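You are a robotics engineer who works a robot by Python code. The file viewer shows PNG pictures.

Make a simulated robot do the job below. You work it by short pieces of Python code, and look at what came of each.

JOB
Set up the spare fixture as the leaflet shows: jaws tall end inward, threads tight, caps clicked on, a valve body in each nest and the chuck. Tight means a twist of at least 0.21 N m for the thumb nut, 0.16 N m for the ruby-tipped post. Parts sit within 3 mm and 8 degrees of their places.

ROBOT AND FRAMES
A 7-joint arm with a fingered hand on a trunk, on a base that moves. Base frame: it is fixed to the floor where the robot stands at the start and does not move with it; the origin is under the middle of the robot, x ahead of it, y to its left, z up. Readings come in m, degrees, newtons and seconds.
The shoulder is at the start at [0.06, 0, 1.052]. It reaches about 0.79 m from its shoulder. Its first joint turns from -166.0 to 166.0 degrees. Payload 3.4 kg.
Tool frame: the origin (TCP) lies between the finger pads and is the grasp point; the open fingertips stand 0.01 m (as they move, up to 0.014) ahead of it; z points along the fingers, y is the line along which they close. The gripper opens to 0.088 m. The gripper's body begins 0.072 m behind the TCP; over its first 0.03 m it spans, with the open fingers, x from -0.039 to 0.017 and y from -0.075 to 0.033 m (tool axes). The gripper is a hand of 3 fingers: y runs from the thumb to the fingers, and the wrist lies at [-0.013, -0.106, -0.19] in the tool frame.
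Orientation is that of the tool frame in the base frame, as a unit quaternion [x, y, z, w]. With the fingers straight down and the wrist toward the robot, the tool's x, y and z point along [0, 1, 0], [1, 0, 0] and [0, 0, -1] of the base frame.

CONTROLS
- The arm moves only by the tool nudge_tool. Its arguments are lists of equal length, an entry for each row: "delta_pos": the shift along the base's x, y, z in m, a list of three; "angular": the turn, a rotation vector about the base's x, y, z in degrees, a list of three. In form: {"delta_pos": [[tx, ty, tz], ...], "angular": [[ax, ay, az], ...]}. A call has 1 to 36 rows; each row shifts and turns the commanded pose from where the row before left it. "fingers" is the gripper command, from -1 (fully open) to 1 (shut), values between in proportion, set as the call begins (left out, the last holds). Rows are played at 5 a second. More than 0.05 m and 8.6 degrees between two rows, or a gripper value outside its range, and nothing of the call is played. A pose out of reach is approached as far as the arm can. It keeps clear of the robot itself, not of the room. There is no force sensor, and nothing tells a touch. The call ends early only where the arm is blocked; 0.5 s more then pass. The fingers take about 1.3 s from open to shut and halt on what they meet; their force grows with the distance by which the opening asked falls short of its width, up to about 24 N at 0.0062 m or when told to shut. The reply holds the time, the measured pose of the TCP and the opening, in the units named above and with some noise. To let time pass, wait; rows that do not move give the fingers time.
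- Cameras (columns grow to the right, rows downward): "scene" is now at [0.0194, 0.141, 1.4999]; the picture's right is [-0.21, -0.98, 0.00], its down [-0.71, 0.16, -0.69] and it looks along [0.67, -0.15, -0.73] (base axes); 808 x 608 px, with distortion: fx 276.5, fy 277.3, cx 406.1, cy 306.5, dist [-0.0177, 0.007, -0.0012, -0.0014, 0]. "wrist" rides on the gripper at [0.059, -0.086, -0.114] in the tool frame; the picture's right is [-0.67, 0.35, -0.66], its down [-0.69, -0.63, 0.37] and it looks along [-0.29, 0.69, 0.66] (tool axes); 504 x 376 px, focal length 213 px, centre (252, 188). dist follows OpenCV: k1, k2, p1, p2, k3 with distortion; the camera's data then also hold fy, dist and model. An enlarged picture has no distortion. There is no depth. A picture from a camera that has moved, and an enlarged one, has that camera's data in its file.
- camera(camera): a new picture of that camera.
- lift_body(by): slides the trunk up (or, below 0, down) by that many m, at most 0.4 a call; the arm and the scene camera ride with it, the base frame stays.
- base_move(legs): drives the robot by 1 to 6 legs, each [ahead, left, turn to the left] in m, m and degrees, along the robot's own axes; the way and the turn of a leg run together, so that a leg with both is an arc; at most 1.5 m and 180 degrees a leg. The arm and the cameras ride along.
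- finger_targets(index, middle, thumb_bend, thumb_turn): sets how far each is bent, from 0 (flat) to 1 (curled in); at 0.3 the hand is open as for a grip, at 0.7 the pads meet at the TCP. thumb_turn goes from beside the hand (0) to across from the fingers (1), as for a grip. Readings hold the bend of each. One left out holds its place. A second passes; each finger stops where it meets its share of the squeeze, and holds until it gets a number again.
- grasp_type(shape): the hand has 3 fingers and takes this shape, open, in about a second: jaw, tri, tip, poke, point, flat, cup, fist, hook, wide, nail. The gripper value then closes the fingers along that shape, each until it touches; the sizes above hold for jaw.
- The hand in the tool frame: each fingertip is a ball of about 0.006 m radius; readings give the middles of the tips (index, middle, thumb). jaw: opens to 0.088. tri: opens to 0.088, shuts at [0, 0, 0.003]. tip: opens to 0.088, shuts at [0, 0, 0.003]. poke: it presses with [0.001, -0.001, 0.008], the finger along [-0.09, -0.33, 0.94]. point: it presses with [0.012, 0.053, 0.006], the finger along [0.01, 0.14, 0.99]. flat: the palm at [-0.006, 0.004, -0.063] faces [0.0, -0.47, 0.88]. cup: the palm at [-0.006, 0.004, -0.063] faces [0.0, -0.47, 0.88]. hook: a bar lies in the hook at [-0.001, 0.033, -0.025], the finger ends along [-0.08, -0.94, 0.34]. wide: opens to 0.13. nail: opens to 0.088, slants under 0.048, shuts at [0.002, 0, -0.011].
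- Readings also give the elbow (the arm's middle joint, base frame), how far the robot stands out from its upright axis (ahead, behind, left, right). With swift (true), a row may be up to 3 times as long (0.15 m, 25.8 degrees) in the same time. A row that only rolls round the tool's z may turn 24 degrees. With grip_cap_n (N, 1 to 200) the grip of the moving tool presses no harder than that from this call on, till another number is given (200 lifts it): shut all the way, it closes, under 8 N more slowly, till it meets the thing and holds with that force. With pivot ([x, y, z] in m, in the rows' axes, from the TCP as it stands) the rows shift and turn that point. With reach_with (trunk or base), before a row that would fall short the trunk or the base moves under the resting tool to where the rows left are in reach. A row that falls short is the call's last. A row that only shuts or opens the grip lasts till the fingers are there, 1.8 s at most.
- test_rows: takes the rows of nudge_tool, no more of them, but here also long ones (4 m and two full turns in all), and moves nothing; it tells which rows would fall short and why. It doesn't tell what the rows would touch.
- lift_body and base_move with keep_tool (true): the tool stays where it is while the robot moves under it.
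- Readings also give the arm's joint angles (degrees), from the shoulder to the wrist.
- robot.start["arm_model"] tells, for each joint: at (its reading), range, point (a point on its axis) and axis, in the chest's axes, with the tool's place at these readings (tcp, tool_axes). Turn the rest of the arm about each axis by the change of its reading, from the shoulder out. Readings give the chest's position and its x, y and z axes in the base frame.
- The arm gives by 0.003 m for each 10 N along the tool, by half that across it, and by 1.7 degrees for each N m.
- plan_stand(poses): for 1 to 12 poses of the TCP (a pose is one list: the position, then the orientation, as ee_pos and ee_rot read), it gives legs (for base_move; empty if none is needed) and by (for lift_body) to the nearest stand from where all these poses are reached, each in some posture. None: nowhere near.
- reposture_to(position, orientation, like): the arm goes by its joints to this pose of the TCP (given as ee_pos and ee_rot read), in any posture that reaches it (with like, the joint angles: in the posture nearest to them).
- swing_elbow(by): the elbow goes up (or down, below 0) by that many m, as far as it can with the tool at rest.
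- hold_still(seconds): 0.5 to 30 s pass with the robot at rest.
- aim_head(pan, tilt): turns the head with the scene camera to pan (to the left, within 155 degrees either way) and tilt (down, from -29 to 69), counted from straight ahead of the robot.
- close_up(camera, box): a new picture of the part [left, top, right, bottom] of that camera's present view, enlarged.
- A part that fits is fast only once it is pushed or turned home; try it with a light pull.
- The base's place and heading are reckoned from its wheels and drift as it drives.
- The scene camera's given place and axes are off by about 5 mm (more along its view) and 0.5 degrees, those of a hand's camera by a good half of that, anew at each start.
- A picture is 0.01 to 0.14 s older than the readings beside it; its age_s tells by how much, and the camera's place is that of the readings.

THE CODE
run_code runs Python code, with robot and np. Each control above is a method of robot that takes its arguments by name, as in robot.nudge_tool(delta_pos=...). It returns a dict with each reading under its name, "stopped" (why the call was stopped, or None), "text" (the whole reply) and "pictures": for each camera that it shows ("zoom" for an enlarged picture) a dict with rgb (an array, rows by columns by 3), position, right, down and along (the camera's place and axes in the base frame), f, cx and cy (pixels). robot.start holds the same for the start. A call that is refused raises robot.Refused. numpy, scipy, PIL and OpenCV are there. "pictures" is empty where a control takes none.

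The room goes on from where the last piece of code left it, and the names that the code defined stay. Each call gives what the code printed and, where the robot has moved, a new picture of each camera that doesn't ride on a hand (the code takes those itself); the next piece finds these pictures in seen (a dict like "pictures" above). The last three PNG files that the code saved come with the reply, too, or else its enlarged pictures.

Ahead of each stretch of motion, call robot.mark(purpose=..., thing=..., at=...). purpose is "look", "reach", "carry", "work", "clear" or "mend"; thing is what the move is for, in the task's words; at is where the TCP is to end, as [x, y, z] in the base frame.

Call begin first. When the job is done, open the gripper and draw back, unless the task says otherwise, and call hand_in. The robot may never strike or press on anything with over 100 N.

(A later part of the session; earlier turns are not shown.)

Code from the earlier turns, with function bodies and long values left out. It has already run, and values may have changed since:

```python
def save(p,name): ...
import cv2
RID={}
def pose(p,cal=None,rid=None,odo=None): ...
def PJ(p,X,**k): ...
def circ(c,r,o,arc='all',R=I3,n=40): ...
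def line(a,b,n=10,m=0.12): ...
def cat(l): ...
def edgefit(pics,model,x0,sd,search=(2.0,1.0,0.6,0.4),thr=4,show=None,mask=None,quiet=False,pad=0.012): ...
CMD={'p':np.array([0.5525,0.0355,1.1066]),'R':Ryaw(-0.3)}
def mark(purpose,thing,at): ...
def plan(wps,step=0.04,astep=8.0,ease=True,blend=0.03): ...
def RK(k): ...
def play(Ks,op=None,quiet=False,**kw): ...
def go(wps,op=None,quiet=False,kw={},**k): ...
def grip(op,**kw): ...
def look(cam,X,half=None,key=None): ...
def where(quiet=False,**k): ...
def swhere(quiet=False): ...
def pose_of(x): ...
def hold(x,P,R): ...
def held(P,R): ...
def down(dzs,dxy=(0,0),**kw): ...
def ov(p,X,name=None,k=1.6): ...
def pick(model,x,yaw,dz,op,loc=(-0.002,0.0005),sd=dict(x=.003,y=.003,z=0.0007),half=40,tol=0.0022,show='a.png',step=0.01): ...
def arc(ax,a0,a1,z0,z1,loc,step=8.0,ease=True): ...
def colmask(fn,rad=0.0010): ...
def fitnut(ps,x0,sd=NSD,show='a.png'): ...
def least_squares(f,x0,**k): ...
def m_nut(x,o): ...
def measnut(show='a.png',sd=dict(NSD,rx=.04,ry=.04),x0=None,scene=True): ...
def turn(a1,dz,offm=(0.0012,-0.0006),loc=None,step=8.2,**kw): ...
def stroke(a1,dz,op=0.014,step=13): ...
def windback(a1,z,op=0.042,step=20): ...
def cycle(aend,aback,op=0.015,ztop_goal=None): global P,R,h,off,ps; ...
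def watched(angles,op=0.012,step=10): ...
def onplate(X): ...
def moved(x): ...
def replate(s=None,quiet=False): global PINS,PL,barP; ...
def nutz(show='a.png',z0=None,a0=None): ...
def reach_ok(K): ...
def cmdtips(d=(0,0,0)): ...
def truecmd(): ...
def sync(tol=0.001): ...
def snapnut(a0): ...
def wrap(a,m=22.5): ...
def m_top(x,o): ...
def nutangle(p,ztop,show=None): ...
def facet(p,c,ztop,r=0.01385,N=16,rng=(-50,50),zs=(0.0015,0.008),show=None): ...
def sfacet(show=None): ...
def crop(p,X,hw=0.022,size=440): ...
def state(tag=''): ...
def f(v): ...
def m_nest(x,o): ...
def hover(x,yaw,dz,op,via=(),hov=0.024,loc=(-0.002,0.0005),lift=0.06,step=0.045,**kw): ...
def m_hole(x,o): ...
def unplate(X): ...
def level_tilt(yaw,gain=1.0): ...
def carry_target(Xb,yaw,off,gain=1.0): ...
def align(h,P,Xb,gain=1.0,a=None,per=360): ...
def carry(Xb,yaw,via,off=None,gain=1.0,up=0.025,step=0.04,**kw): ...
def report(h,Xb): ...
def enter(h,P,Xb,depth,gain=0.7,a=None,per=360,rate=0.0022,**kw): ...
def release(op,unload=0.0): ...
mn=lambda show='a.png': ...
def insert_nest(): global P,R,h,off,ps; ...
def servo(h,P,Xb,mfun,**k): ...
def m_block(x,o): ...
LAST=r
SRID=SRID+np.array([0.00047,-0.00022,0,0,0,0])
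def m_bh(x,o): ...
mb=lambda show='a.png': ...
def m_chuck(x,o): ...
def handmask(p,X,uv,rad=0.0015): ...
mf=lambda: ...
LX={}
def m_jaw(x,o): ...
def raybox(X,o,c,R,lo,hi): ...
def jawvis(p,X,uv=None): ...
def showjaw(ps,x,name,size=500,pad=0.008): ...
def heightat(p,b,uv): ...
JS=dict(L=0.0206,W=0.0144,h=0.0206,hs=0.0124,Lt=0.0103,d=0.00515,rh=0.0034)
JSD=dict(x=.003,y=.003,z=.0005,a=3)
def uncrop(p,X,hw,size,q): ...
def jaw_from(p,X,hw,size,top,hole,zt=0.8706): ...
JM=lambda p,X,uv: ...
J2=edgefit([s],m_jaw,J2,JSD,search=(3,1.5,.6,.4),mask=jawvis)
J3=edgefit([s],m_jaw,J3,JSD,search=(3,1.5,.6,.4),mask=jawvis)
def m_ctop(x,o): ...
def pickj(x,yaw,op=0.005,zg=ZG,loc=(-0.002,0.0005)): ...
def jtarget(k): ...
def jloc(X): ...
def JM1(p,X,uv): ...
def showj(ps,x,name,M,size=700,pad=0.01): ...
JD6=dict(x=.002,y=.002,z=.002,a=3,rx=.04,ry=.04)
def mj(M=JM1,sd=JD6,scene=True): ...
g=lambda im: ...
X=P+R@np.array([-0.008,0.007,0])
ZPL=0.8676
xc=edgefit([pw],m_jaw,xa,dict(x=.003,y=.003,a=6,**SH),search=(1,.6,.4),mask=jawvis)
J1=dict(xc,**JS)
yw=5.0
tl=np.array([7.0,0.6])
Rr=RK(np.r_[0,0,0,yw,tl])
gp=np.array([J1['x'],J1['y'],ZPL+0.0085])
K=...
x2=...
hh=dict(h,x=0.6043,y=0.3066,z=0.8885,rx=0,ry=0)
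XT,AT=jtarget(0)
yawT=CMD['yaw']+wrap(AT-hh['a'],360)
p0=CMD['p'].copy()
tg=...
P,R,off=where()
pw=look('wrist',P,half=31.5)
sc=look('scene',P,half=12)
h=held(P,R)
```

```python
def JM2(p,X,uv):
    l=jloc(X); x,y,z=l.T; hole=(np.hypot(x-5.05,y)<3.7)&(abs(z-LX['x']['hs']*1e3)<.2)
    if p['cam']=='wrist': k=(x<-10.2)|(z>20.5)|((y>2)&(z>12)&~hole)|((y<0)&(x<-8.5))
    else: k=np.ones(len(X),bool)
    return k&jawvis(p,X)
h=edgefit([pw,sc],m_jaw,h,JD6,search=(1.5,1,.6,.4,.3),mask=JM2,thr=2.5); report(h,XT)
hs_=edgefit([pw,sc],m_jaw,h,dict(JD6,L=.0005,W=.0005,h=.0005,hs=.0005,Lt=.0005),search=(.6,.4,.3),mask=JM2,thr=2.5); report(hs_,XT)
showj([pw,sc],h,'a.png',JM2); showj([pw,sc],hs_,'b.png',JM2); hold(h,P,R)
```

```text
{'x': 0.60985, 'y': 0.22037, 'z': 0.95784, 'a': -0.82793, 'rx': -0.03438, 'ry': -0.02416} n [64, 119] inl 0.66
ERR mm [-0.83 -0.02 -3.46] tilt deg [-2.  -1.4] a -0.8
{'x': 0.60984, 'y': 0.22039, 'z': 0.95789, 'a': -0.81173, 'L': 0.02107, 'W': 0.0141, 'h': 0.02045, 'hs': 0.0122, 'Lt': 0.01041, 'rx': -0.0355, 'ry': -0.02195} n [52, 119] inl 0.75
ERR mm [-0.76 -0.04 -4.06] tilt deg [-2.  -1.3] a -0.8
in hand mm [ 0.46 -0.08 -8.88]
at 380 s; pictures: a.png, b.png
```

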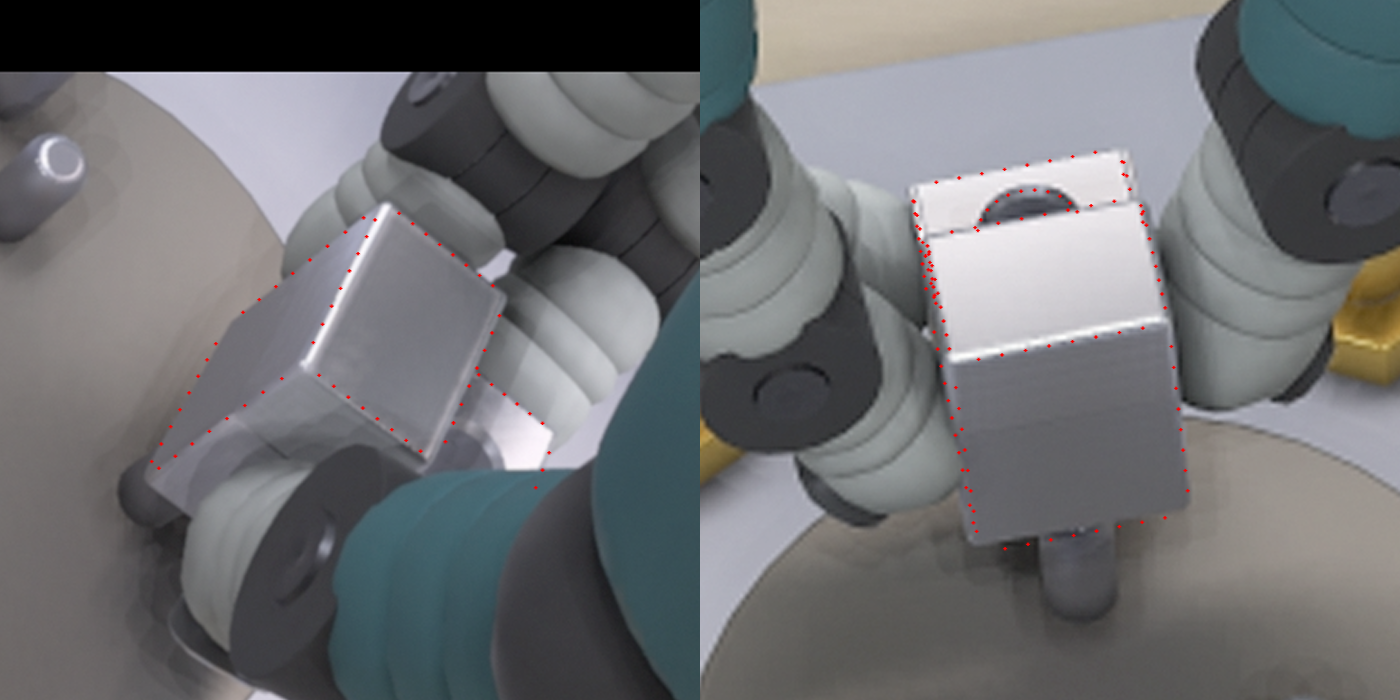

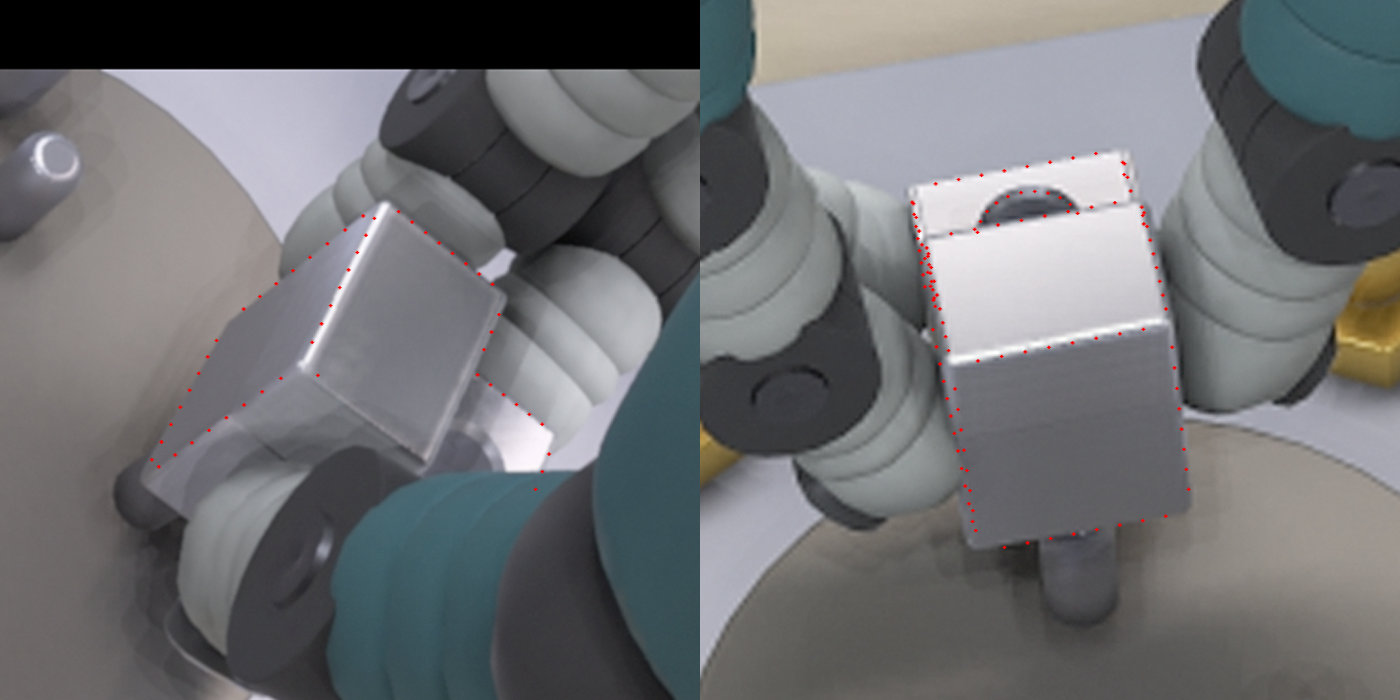

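```python
JS.update(h=0.0207,hs=0.0125,L=0.0210)
h=dict(hs_,**JS); hold(h,P,R)
def step_to(h,P,Xb,AT,gain=0.8,ht=0.0012,per=360,op=None):
    p,y,t=align(h,P,np.array(Xb)+[0,0,ht],gain,AT,per)
    assert abs(y-CMD['yaw'])<6 and np.linalg.norm(p-CMD['p'])<0.012
    play(np.array([np.r_[p,y,t]]),op=op)
step_to(h,P,XT,AT)
h,P,R,off,ps=mj(JM2); report(h,XT)
```

```text
in hand mm [ 0.48 -0.06 -8.92]
align d mm [-0.56 -0.36 -2.58] tilt [1.63 1.01] dyaw -0.14
#186 t=380.9 P [0.6081 0.2196 0.9463] yaw 87.6 err mm [ 0.3 -0.7 -0.6] deg [ 0.26  0.11 -0.11] op 0.0116 q [-108  -40  -89  107   -1   66  -68] chest z 0.9726 
w186 holes 10 med 0.04 corr [ 0.1  -0.1  -0.89] [ 0.04  0.01 -0.03]
tcp [0.6081 0.2199 0.9463] off mm [ 0.3  -0.35 -0.68] deg [ 0.24  0.09 -0.09]
{'x': 0.60858, 'y': 0.21918, 'z': 0.95577, 'a': -0.43206, 'rx': -0.00629, 'ry': -0.00433} n [65, 115] inl 0.69
in hand mm [ 0.79 -0.29 -9.52]
ERR mm [ 0.86  0.58 -1.67] tilt deg [-0.4 -0.2] a -0.4
at 381 s; pictures: scene, a.png
```

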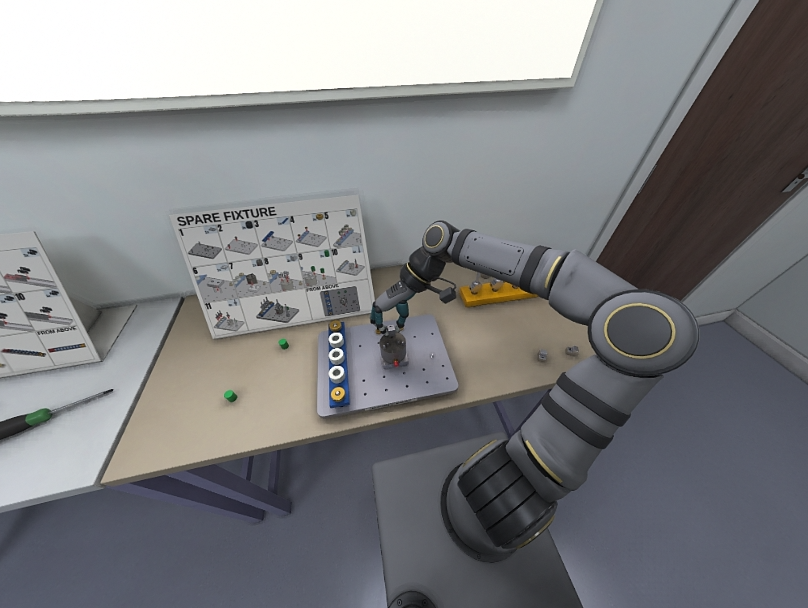

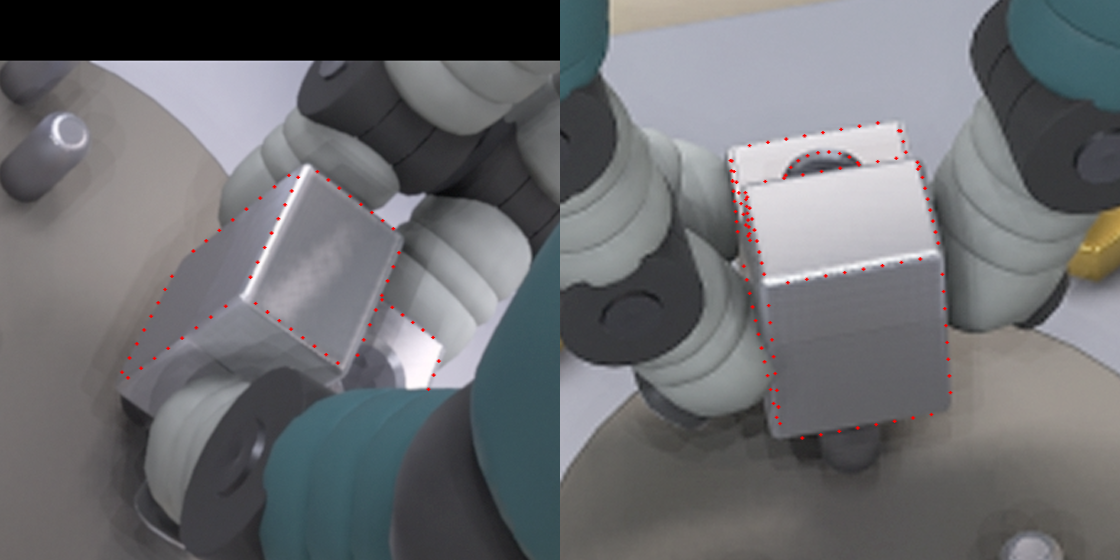

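```python
down([0.0004,0.0016,0.0035,0.0058],dxy=(0.0005,0.0004))
h,P,R,off,ps=mj(JM2); report(h,XT); print(LAST['fingertips'])
```

```text
#187 t=382.4 P [0.6092 0.2211 0.9409] yaw 87.6 err mm [ 1.   0.5 -0.2] deg [ 0.26  0.1  -0.08] op 0.012 q [-109  -41  -90  108   -1   65  -69] chest z 0.9726 
w187 holes 9 med 0.03 corr [ 0.53 -1.15 -1.07] [-0.03  0.01 -0.11]
tcp [0.6087 0.2204 0.9405] off mm [ 0.49 -0.23 -0.68] deg [ 0.22  0.09 -0.06]
{'x': 0.60981, 'y': 0.21971, 'z': 0.95003, 'a': -0.64104, 'rx': -0.01074, 'ry': 0.01457} n [63, 115] inl 0.61
in hand mm [ 0.25 -0.25 -9.66]
ERR mm [0.02 0.14 4.06] tilt deg [-0.6  0.8] a -0.6
[[0.0047, 0.0106, 0.0024], [-0.0092, 0.0106, 0.0035], [0.0003, -0.0116, 0.0028]]
at 382 s; pictures: scene, a.png
```

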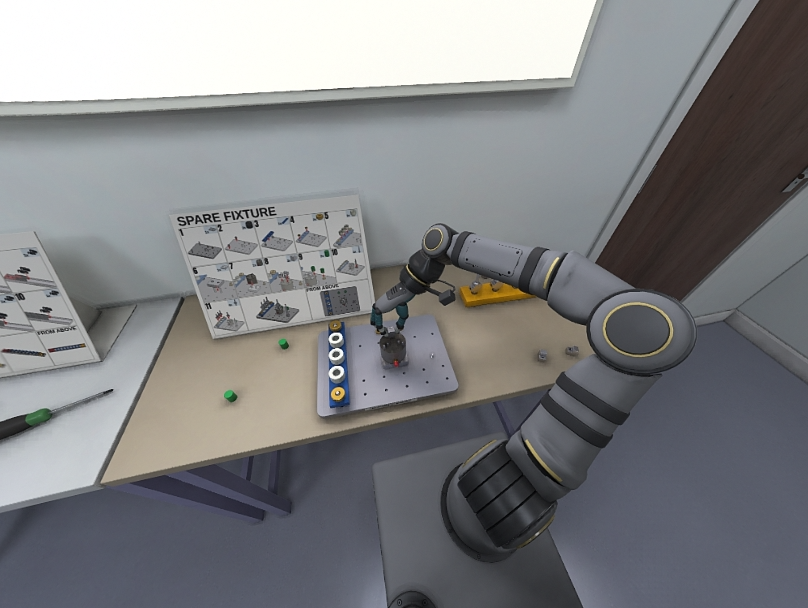

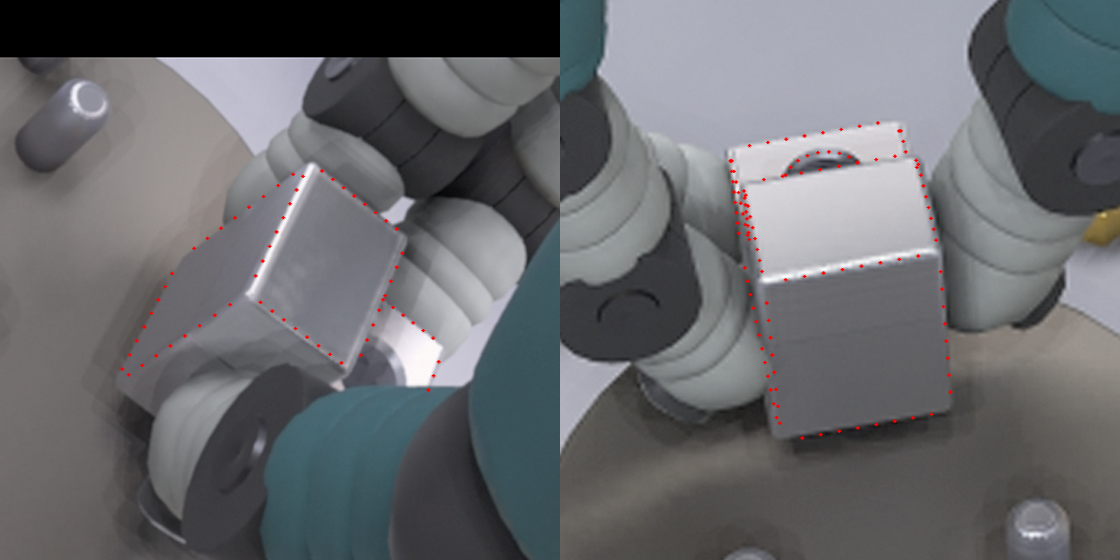

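```python
mark('work','jaw',[XT[0],XT[1],0.934])
down([0.003,0.0058,0.0075])
h,P,R,off,ps=mj(JM2); report(h,[XT[0],XT[1],0.9235]); print(LAST['fingertips'])
```

```text
#188 t=383.6 P [0.6086 0.221  0.935 ] yaw 87.5 err mm [0.4 0.4 1.4] deg [ 0.16 -0.02 -0.21] op 0.0112 q [-109  -41  -91  108   -2   64  -69] chest z 0.9727 
w188 holes 9 med 0.02 corr [ 0.87 -1.11  0.06] [ 0.03  0.02 -0.03]
tcp [0.6091 0.2201 0.9347] off mm [ 0.87 -0.54  1.09] deg [ 0.26  0.11 -0.1 ]
{'x': 0.60991, 'y': 0.21935, 'z': 0.9443, 'a': -0.48405, 'rx': 0.00129, 'ry': -0.01061} n [63, 115] inl 0.57
in hand mm [ 0.53 -0.3  -9.62]
ERR mm [-0.6   0.26 -0.1 ] tilt deg [ 0.1 -0.6] a -0.5
[[0.0047, 0.0106, 0.0024], [-0.0092, 0.0112, 0.0033], [0.0011, -0.013, 0.0022]]
at 384 s; pictures: scene, a.png
```

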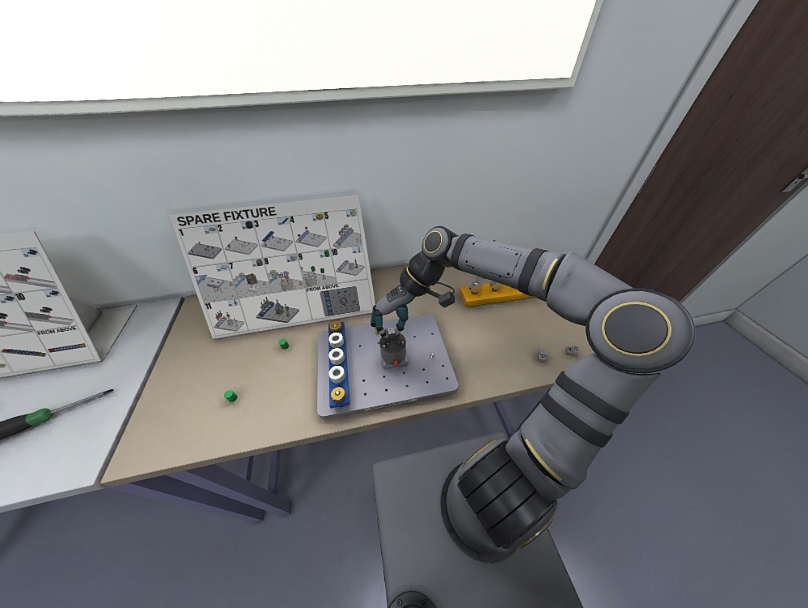

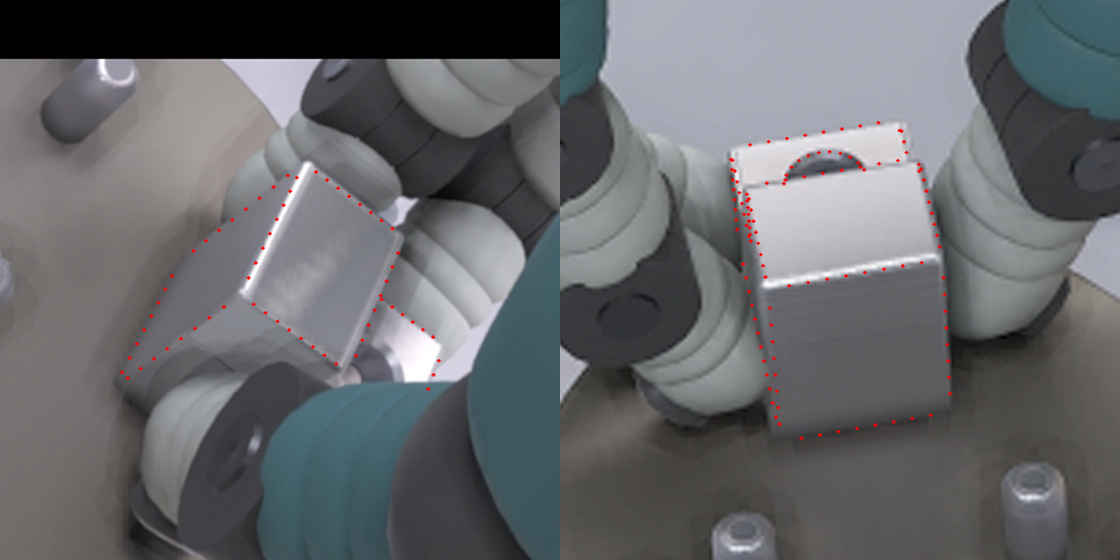

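```python
mark('clear','jaw',[0.609,0.221,0.965])
release(0.032,unload=0.0015)
J2.update(JS); J2['z']=0.8707; J3.update(JS); J3['z']=0.8707
mark('reach','jaw',[J2['x'],J2['y'],0.862])
p0=CMD['p'].copy()
tg=hover(J2,J2['a']-90,0.862-J2['z'],None,via=[(p0+[0.002,0,0.036],CMD['yaw'],CMD['tilt']),([0.575,0.10,0.968],80,np.zeros(2))],hov=0.024,loc=(-0.0015,0.0003),lift=0.06)
if tg is not None:
    P,R,off=where(); pw=look('wrist',[J2['x'],J2['y'],0.86],half=36); sc=look('scene',[J2['x'],J2['y'],0.86],half=14); RID[sc['rid']]=SRID.copy()
    J2b=edgefit([pw],m_jaw,J2,dict(JSD,z=.001),search=(3,2,1,.5),mask=JM)
    showjaw([pw,sc],J2b,'a.png',pad=0.02)
    s=look('scene',[0.59,0.22,0.90],half=35); save(s,'c.png')
```

```text
#189 t=384.7 P [0.6087 0.2213 0.9345] yaw 87.5 err mm [ 0.5  0.7 -0.6] deg [ 0.16 -0.02 -0.21] op 0.0279 q [-109  -41  -91  108   -2   64  -69] chest z 0.9726 
#190 t=387.5 P [ 0.5142 -0.1253  0.8867] yaw 64.6 err mm [-0.  -2.6  1. ] deg [ 0.22 -0.13  0.28] op 0.0328 q [-62 -57 -94 102 -20  79 -92] chest z 0.9726 
no holes w190
tcp [ 0.5149 -0.1253  0.8855] off mm [ 0.61 -2.56 -0.17] deg [ 0.27 -0.24  0.36]
{'x': 0.51613, 'y': -0.12245, 'z': 0.86911, 'a': 152.77491} n [135] inl 0.59
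at 387 s; pictures: scene, a.png, c.png
```

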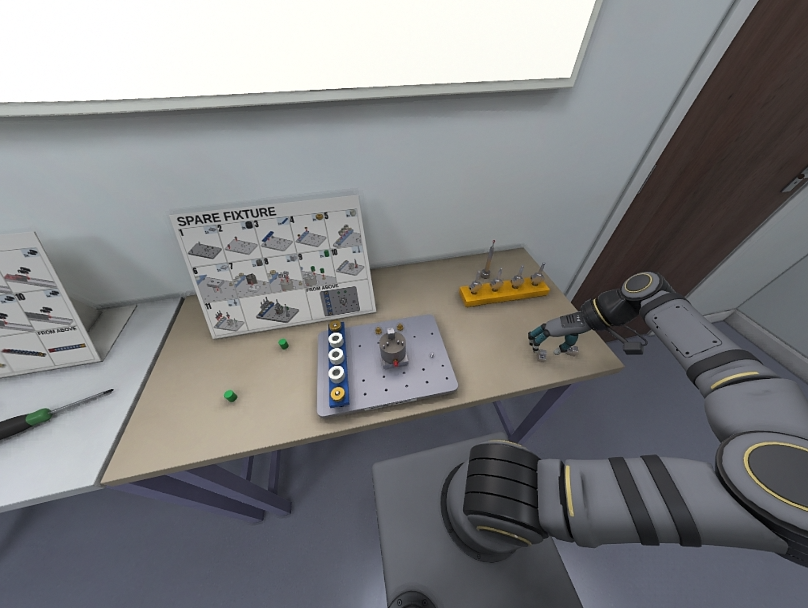

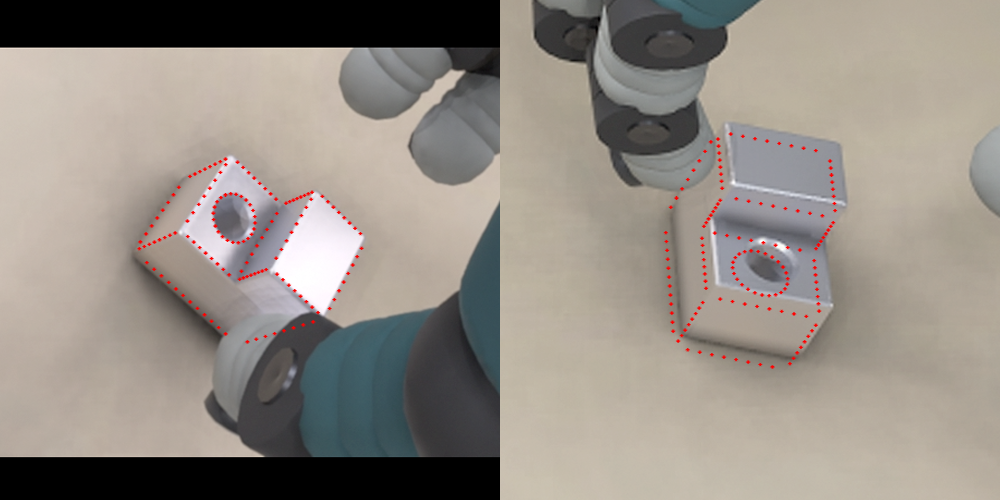

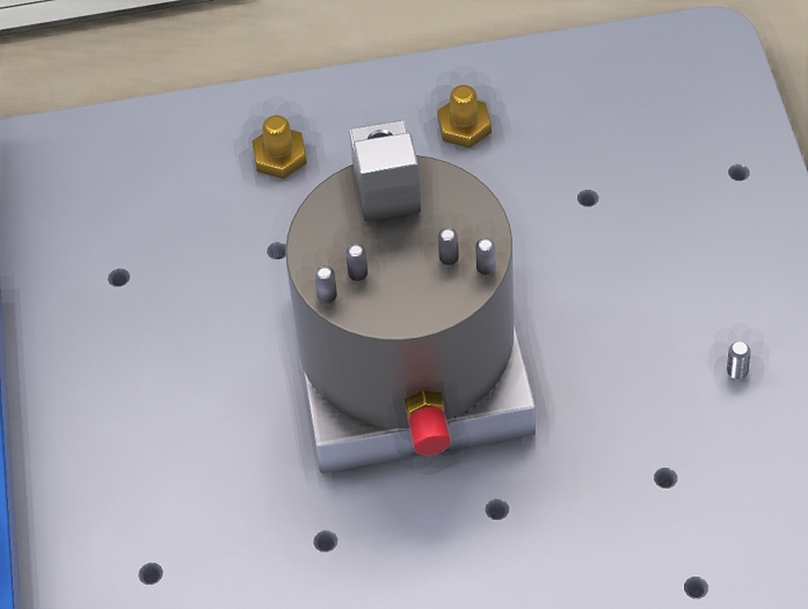

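```python
def jaw_check(x,zs=.001):
    P,R,off=where(); p=look('wrist',P,half=36); x2=edgefit([p],m_jaw,x,dict(JSD,z=zs),search=(3,2,1,.5),mask=JM); showjaw([p],x2,'a.png',pad=.018)
    l=R.T@(pose_of(x2)[0]-P); print('loc',l*1e3); return x2,l
go([(np.array([CMD['p'][0]-0.0002,CMD['p'][1]+0.0012,0.862]),63.6)],step=0.01)
x2,l=jaw_check(dict(J2,a=153.5))
if -0.0032<l[0]<0.0002 and abs(l[1])<0.003:
    grip(0.0095); print(LAST['fingertips'])
    P,R,off=where(True); p=look('wrist',P,half=31.5); h=edgefit([p],m_jaw,x2,dict(JSD,z=.0005,rx=.02,ry=.02),search=(3,2,1,.5),mask=JM1); hold(h,P,R); showj([p],h,'b.png',JM1)
```

```text
#191 t=388.7 P [ 0.5147 -0.1217  0.86  ] yaw 63.6 err mm [ 0.7 -0.1 -2. ] deg [ 0.33 -0.25 -0.  ] op 0.0328 q [-61 -59 -96 105 -22  76 -93] chest z 0.9726 
no holes w191
tcp [ 0.515  -0.1228  0.8608] off mm [ 0.96 -1.22 -1.22] deg [ 0.26 -0.28  0.06]
{'x': 0.5141, 'y': -0.1241, 'z': 0.872, 'a': 153.70039} n [126] inl 0.67
loc [  0.2219  -1.5527 -11.2358]
at 389 s; pictures: scene, a.png
```

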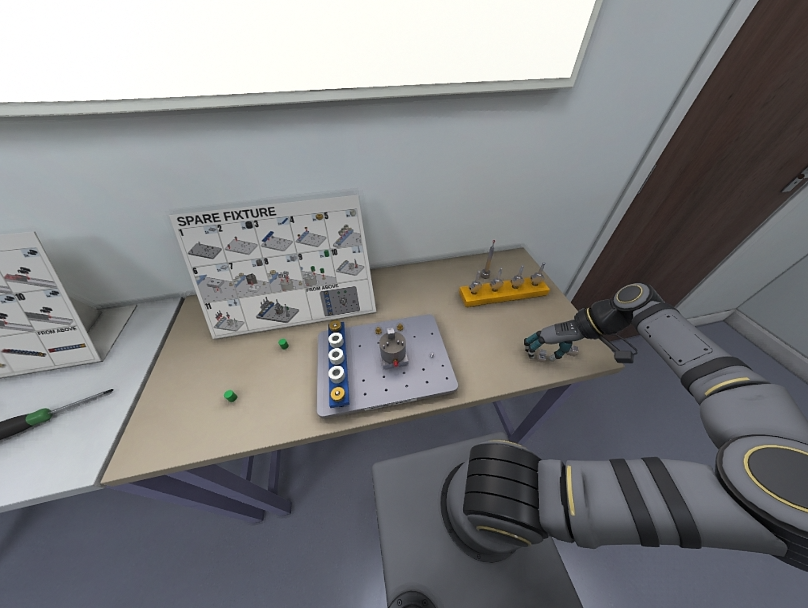

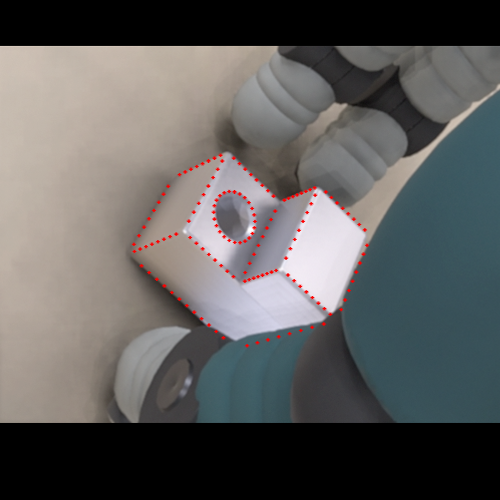

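```python
d=CMD['R']@np.array([0.0014,-0.0009,0])+[0,0,0.0012]
play(np.array([np.r_[CMD['p']+d,CMD['yaw'],0,0]]*5),op=0.0095); print(LAST['fingertips'])
P,R,off=where(True); p=look('wrist',P,half=31.5); sc=look('scene',P,half=12); RID[sc['rid']]=SRID.copy()
x0=dict(x2,x=P[0]+0.0012,y=P[1]-0.0005,z=P[2]+0.0095,rx=0,ry=0)
h=edgefit([p],m_jaw,x0,dict(JSD,z=.0005,rx=.02,ry=.02),search=(3,2,1,.5),mask=JM1); hold(h,P,R); showj([p,sc],h,'b.png',JM1)
```

```text
#192 t=390.2 P [ 0.513  -0.1229  0.8639] yaw 63.6 err mm [ 0.6 -1.2  0.7] deg [ 0.33 -0.25 -0.  ] op 0.0122 q [-61 -58 -96 105 -22  76 -93] chest z 0.9726 
[[0.0028, 0.0109, 0.0026], [-0.0084, 0.0108, 0.0033], [-0.0003, -0.0109, 0.0018]]
{'x': 0.51456, 'y': -0.1219, 'z': 0.87234, 'a': 152.27585, 'rx': -0.0195, 'ry': -0.01053} n [87] inl 0.76
in hand mm [-2.09 -0.1  -8.78]
at 390 s; pictures: scene, b.png
```

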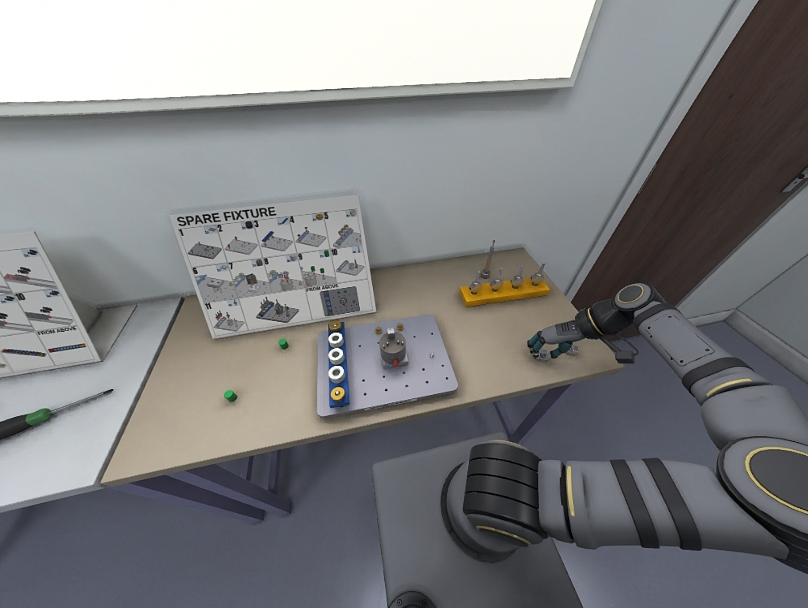

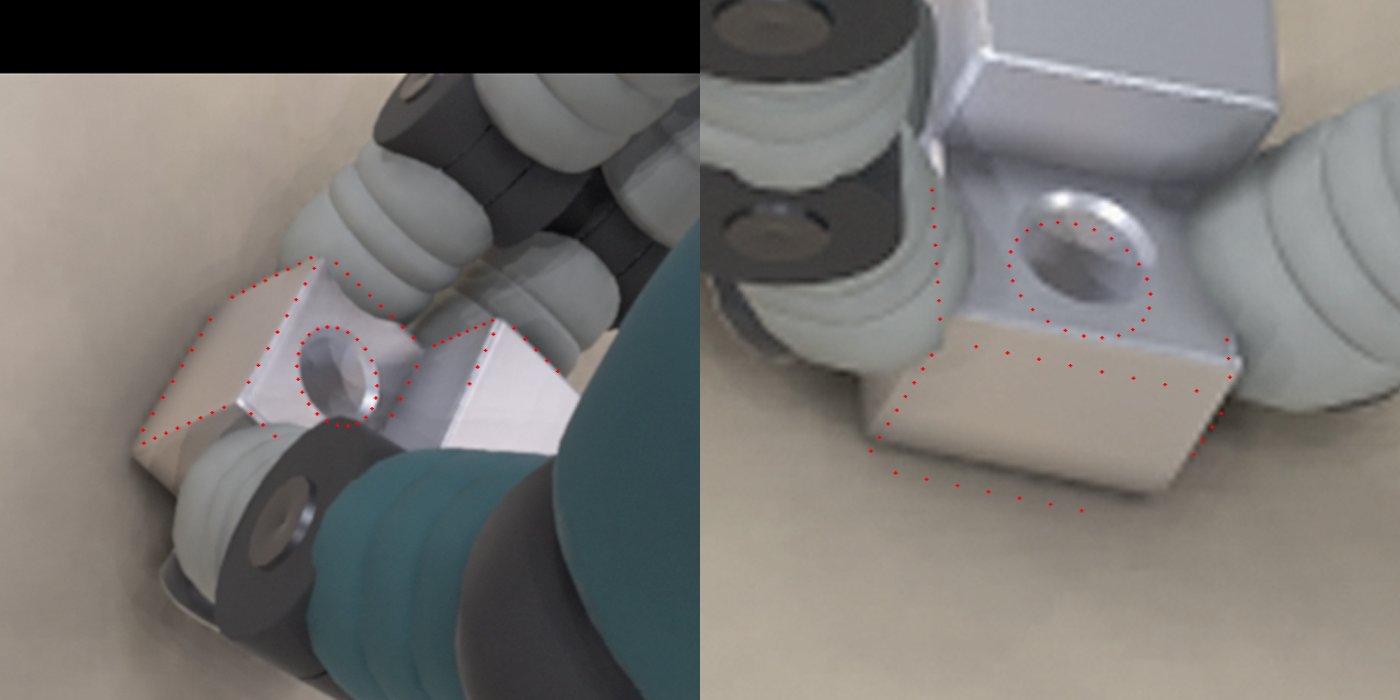

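```python
hold(dict(h,rx=0,ry=0,a=152.8),P,R)
XT,AT=jtarget(2); yawT=CMD['yaw']+wrap(AT-152.8,360); print(XT,AT,yawT)
mark('carry','jaw',[XT[0],XT[1],0.936])
p0=CMD['p'].copy()
tg=carry(XT+[0,0,0.005],yawT,[(p0+[0.001,0.006,0.04],CMD['yaw']+2),([0.55,0.04,0.958],104)],gain=0,up=0.011,step=0.04)
if tg is not None:
    print(LAST['fingertips'])
    P,R,off=where(); swhere()
    pw=look('wrist',P,half=31.5); sc=look('scene',P,half=14); 
    h=held(P,R); showjaw([pw,sc],h,'a.png',pad=.014,size=700)
```

```text
in hand mm [-2.09 -0.1  -8.78]
[0.5815 0.204  0.9334] 239.05 149.85
#193 t=393.4 P [0.5798 0.205  0.9487] yaw 150.0 err mm [ 0.6  1.6 -1.3] deg [0.29 0.54 0.15] op 0.0121 q [-126  -53  -88   96  -18   99 -106] chest z 0.9721 
[[0.0056, 0.0104, 0.0038], [-0.0084, 0.0108, 0.0033], [0.0, -0.0121, 0.0017]]
w193 holes 11 med 0.03 corr [ 0.92  0.65 -0.27] [ 0.06  0.03 -0.08]
tcp [0.5798 0.2041 0.9482] off mm [ 0.54  0.72 -1.78] deg [0.3 0.4 0.2]
s193 holes 13 med 0.04 corr [ 0.69 -0.28  0.51] [0.01 0.05 0.01]
at 393 s; pictures: scene, a.png
```

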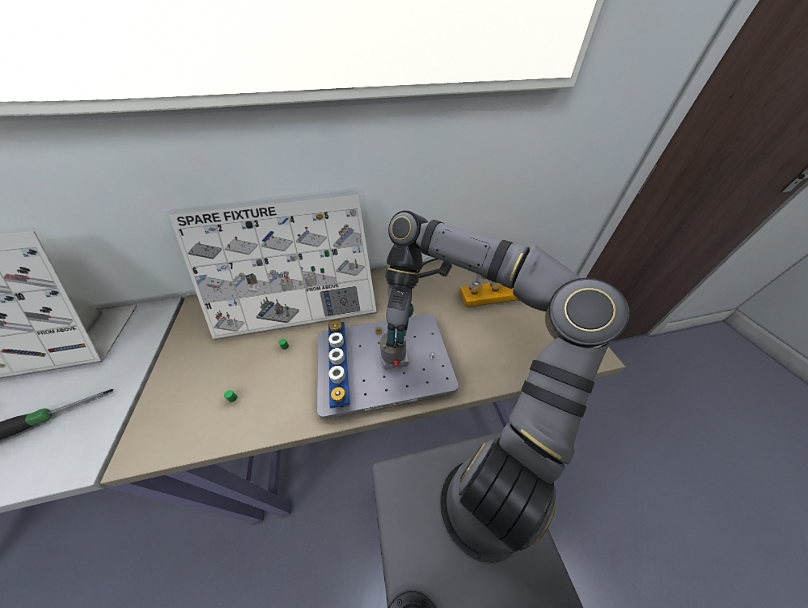

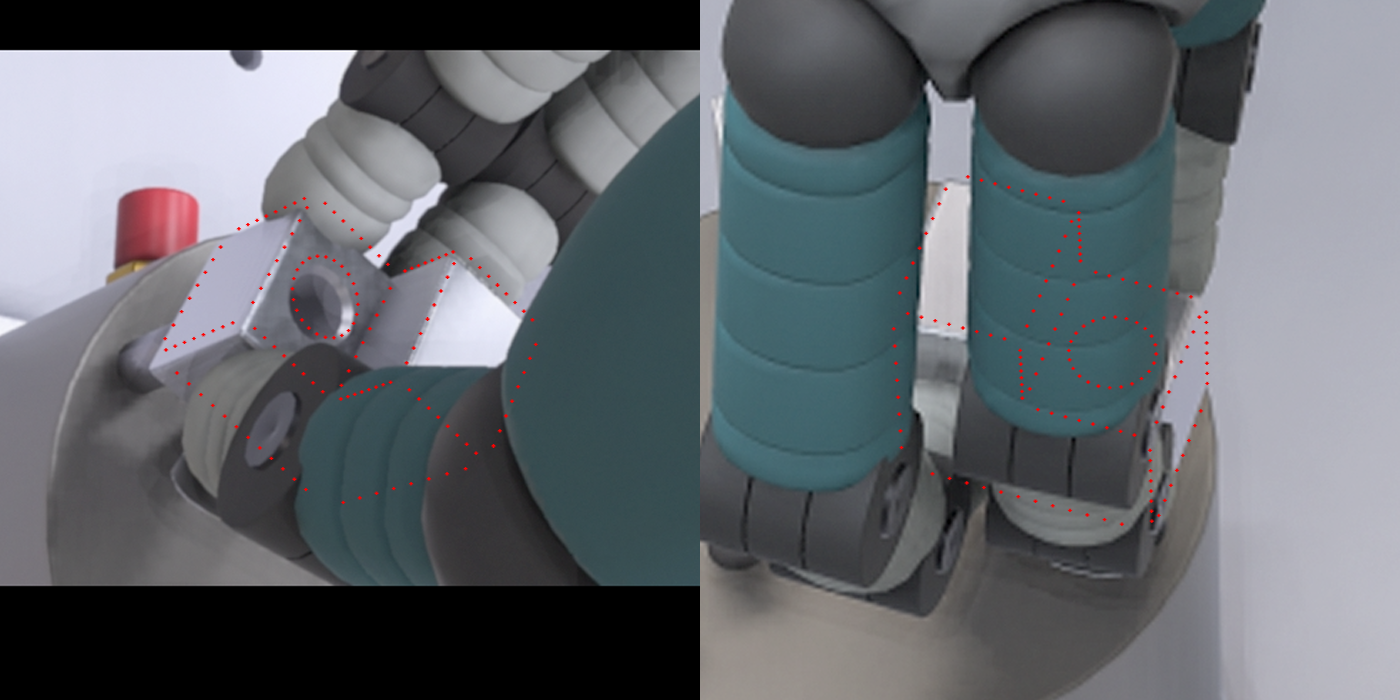

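```python
def m_jawd(x,o):
    c,R=pose_of(x); LX['x']=x; L,W,H_,hs,Lt=x['L'],x['W'],x['h'],x['hs'],x['Lt']
    prof=[(-L/2,-H_),(L/2,-H_),(L/2,hs-H_),(-L/2+Lt,hs-H_),(-L/2+Lt,0),(-L/2,0)]
    Wp=lambda q,s: c+R@np.array([q[0],s*W/2,q[1]]); l=[]
    for i in range(6):
        a,b=prof[i],prof[(i+1)%6]
        for s in(1,-1): l.append(line(Wp(a,s),Wp(b,s),24 if i==0 else 14,0.08))
        l.append(line(Wp(a,1),Wp(a,-1),16,0.08))
    l.append(circ(c+R@np.array([x['d'],0,hs-H_]),x['rh'],o,'all',R,36))
    return cat(l)
m_jaw_old=m_jaw; m_jaw=m_jawd
hw=edgefit([pw],m_jaw,h,dict(JD6,z=.0003),search=(1.5,1,.6,.4,.3),mask=JM1,thr=2.5); report(hw,XT)
im=ov(sc,m_jaw(hw,pose(sc)[0])[0][jawvis(sc,m_jaw(hw,pose(sc)[0])[0])],'b.png',k=1.5)
showj([pw],hw,'a.png',JM1)
```

```text
{'x': 0.58076, 'y': 0.20772, 'z': 0.95461, 'a': -117.41689, 'rx': -0.05229, 'ry': 0.00529} n [152] inl 0.80
ERR mm [ 0.83 -2.59 -0.54] tilt deg [-3.   0.3] a -117.4
at 393 s; pictures: b.png, a.png
```

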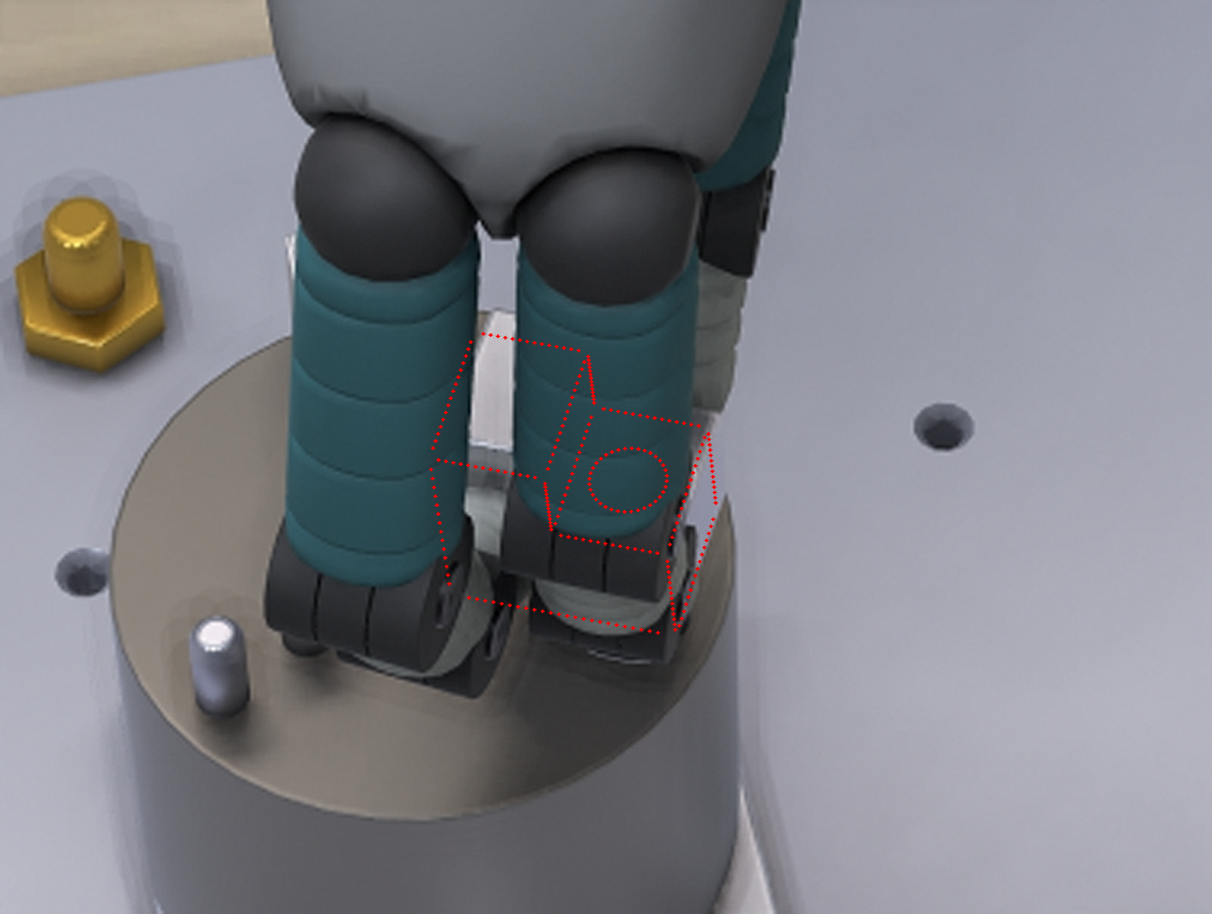

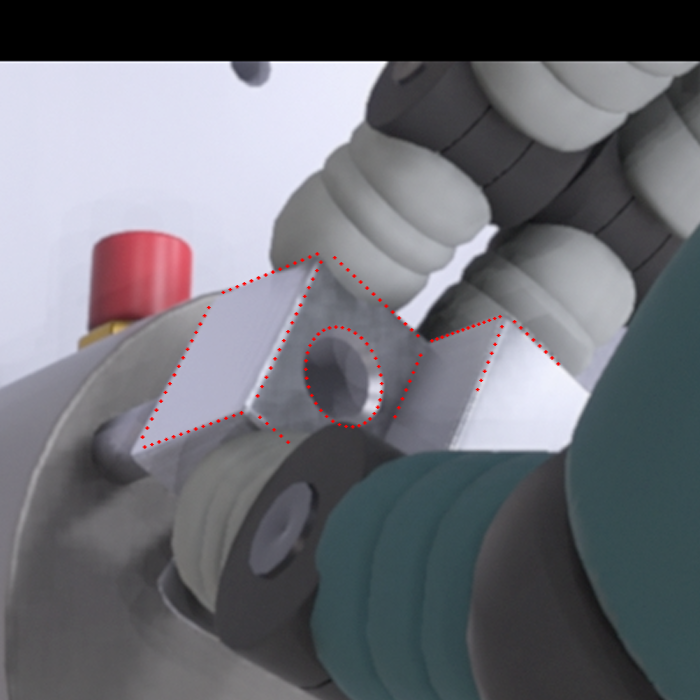

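```python
from matplotlib.path import Path as MPath
def inpoly(uv,polys):
    k=np.zeros(len(uv),bool)
    for q in polys: k|=np.array([cv2.pointPolygonTest(np.array(q,np.float32),(float(a),float(b)),False)>=0 for a,b in uv])
    return k
POLY=[np.array([(490,290),(514,290),(511,470),(474,470),(480,335)])/1.5,np.array([(700,395),(745,395),(745,520),(700,590),(699,520),(688,500)])/1.5]
def JM3(p,X,uv):
    if p['cam']=='wrist': return JM1(p,X,uv)
    return inpoly(uv,POLY)&jawvis(p,X)&(jloc(X)[:,2]>(-1))
h=edgefit([pw,sc],m_jaw,held(P,R),JD6,search=(1.5,1,.6,.4,.3),mask=JM3,thr=2.5); report(h,XT)
showj([pw,sc],h,'a.png',JM3)
X=m_jaw(h,pose(sc)[0])[0]; SEL=JM3(sc,X,PJ(sc,X)); print(SEL.sum()); hold(h,P,R)
```

```text
Traceback (most recent call last):
  File "code152", line 1, in <module>
    from matplotlib.path import Path as MPath
ModuleNotFoundError: No module named 'matplotlib'
at 393 s; pictures: none, as the robot has not moved
```

```python
def inpoly(uv,polys):
    k=np.zeros(len(uv),bool)
    for q in polys: k|=np.array([cv2.pointPolygonTest(np.array(q,np.float32),(float(a),float(b)),False)>=0 for a,b in uv])
    return k
POLY=[np.array([(490,290),(514,290),(511,470),(474,470),(480,335)])/1.5,np.array([(700,395),(745,395),(745,520),(700,590),(699,520),(688,500)])/1.5]
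def JM3(p,X,uv):
    if p['cam']=='wrist': return JM1(p,X,uv)
    return inpoly(uv,POLY)&jawvis(p,X)
h=edgefit([pw,sc],m_jaw,held(P,R),JD6,search=(1.5,1,.6,.4,.3),mask=JM3,thr=2.5); report(h,XT)
showj([pw,sc],h,'a.png',JM3)
X=m_jaw(h,pose(sc)[0])[0]; SEL=JM3(sc,X,PJ(sc,X)); print(SEL.sum()); hold(h,P,R)
```

```text
{'x': 0.58134, 'y': 0.20648, 'z': 0.95608, 'a': -117.69944, 'rx': -0.03803, 'ry': 0.00171} n [152, 39] inl 0.73
ERR mm [ 0.17 -1.65 -2.  ] tilt deg [-2.2  0.1] a -117.7
46
in hand mm [-2.85 -0.07 -7.84]
at 393 s; pictures: a.png
```

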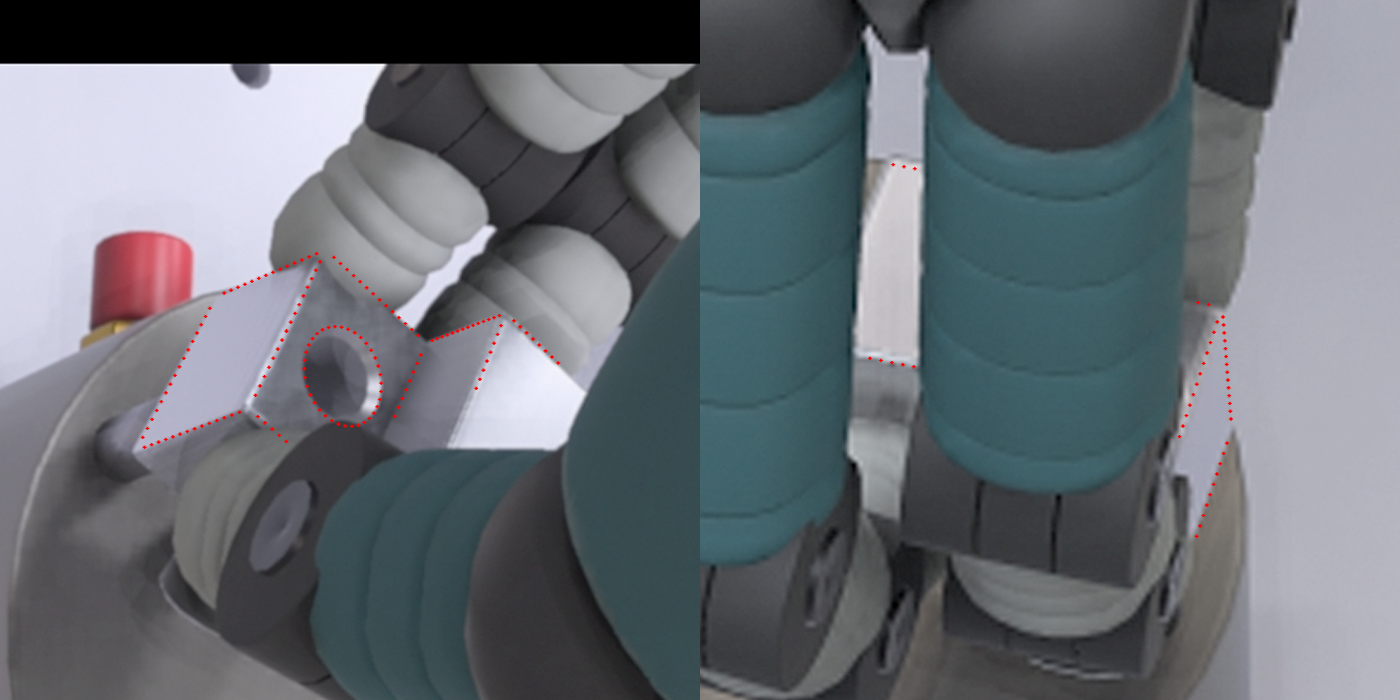

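```python
def JM4(p,X,uv): return JM1(p,X,uv) if p['cam']=='wrist' else SEL
step_to(h,P,XT,AT,gain=0.8,ht=0.0014)
print(LAST['fingertips'])
h,P,R,off,ps=mj(JM4); report(h,XT)
```

```text
align d mm [ 0.06 -1.95 -0.65] tilt [ 1.74 -0.08] dyaw -3.25
#194 t=394.0 P [0.5814 0.2028 0.9488] yaw 146.7 err mm [ 2.1  1.4 -0.6] deg [0.21 0.   0.13] op 0.0122 q [-124  -54  -87   97  -17   97 -105] chest z 0.9721 
[[0.0056, 0.0104, 0.0038], [-0.0084, 0.0108, 0.0033], [0.0011, -0.0121, 0.0016]]
w194 holes 12 med 0.03 corr [ 0.38  0.08 -0.68] [ 0.04 -0.06  0.04]
tcp [0.5806 0.2016 0.9481] off mm [ 1.24  0.14 -1.31] deg [ 0.17 -0.01  0.31]
{'x': 0.58231, 'y': 0.20353, 'z': 0.95593, 'a': -121.93286, 'rx': -0.00908, 'ry': 0.00723} n [152, 42] inl 0.71
in hand mm [-2.83 -0.25 -7.8 ]
ERR mm [-0.69  0.7  -1.83] tilt deg [-0.5  0.4] a -121.9
at 394 s; pictures: scene, a.png
```

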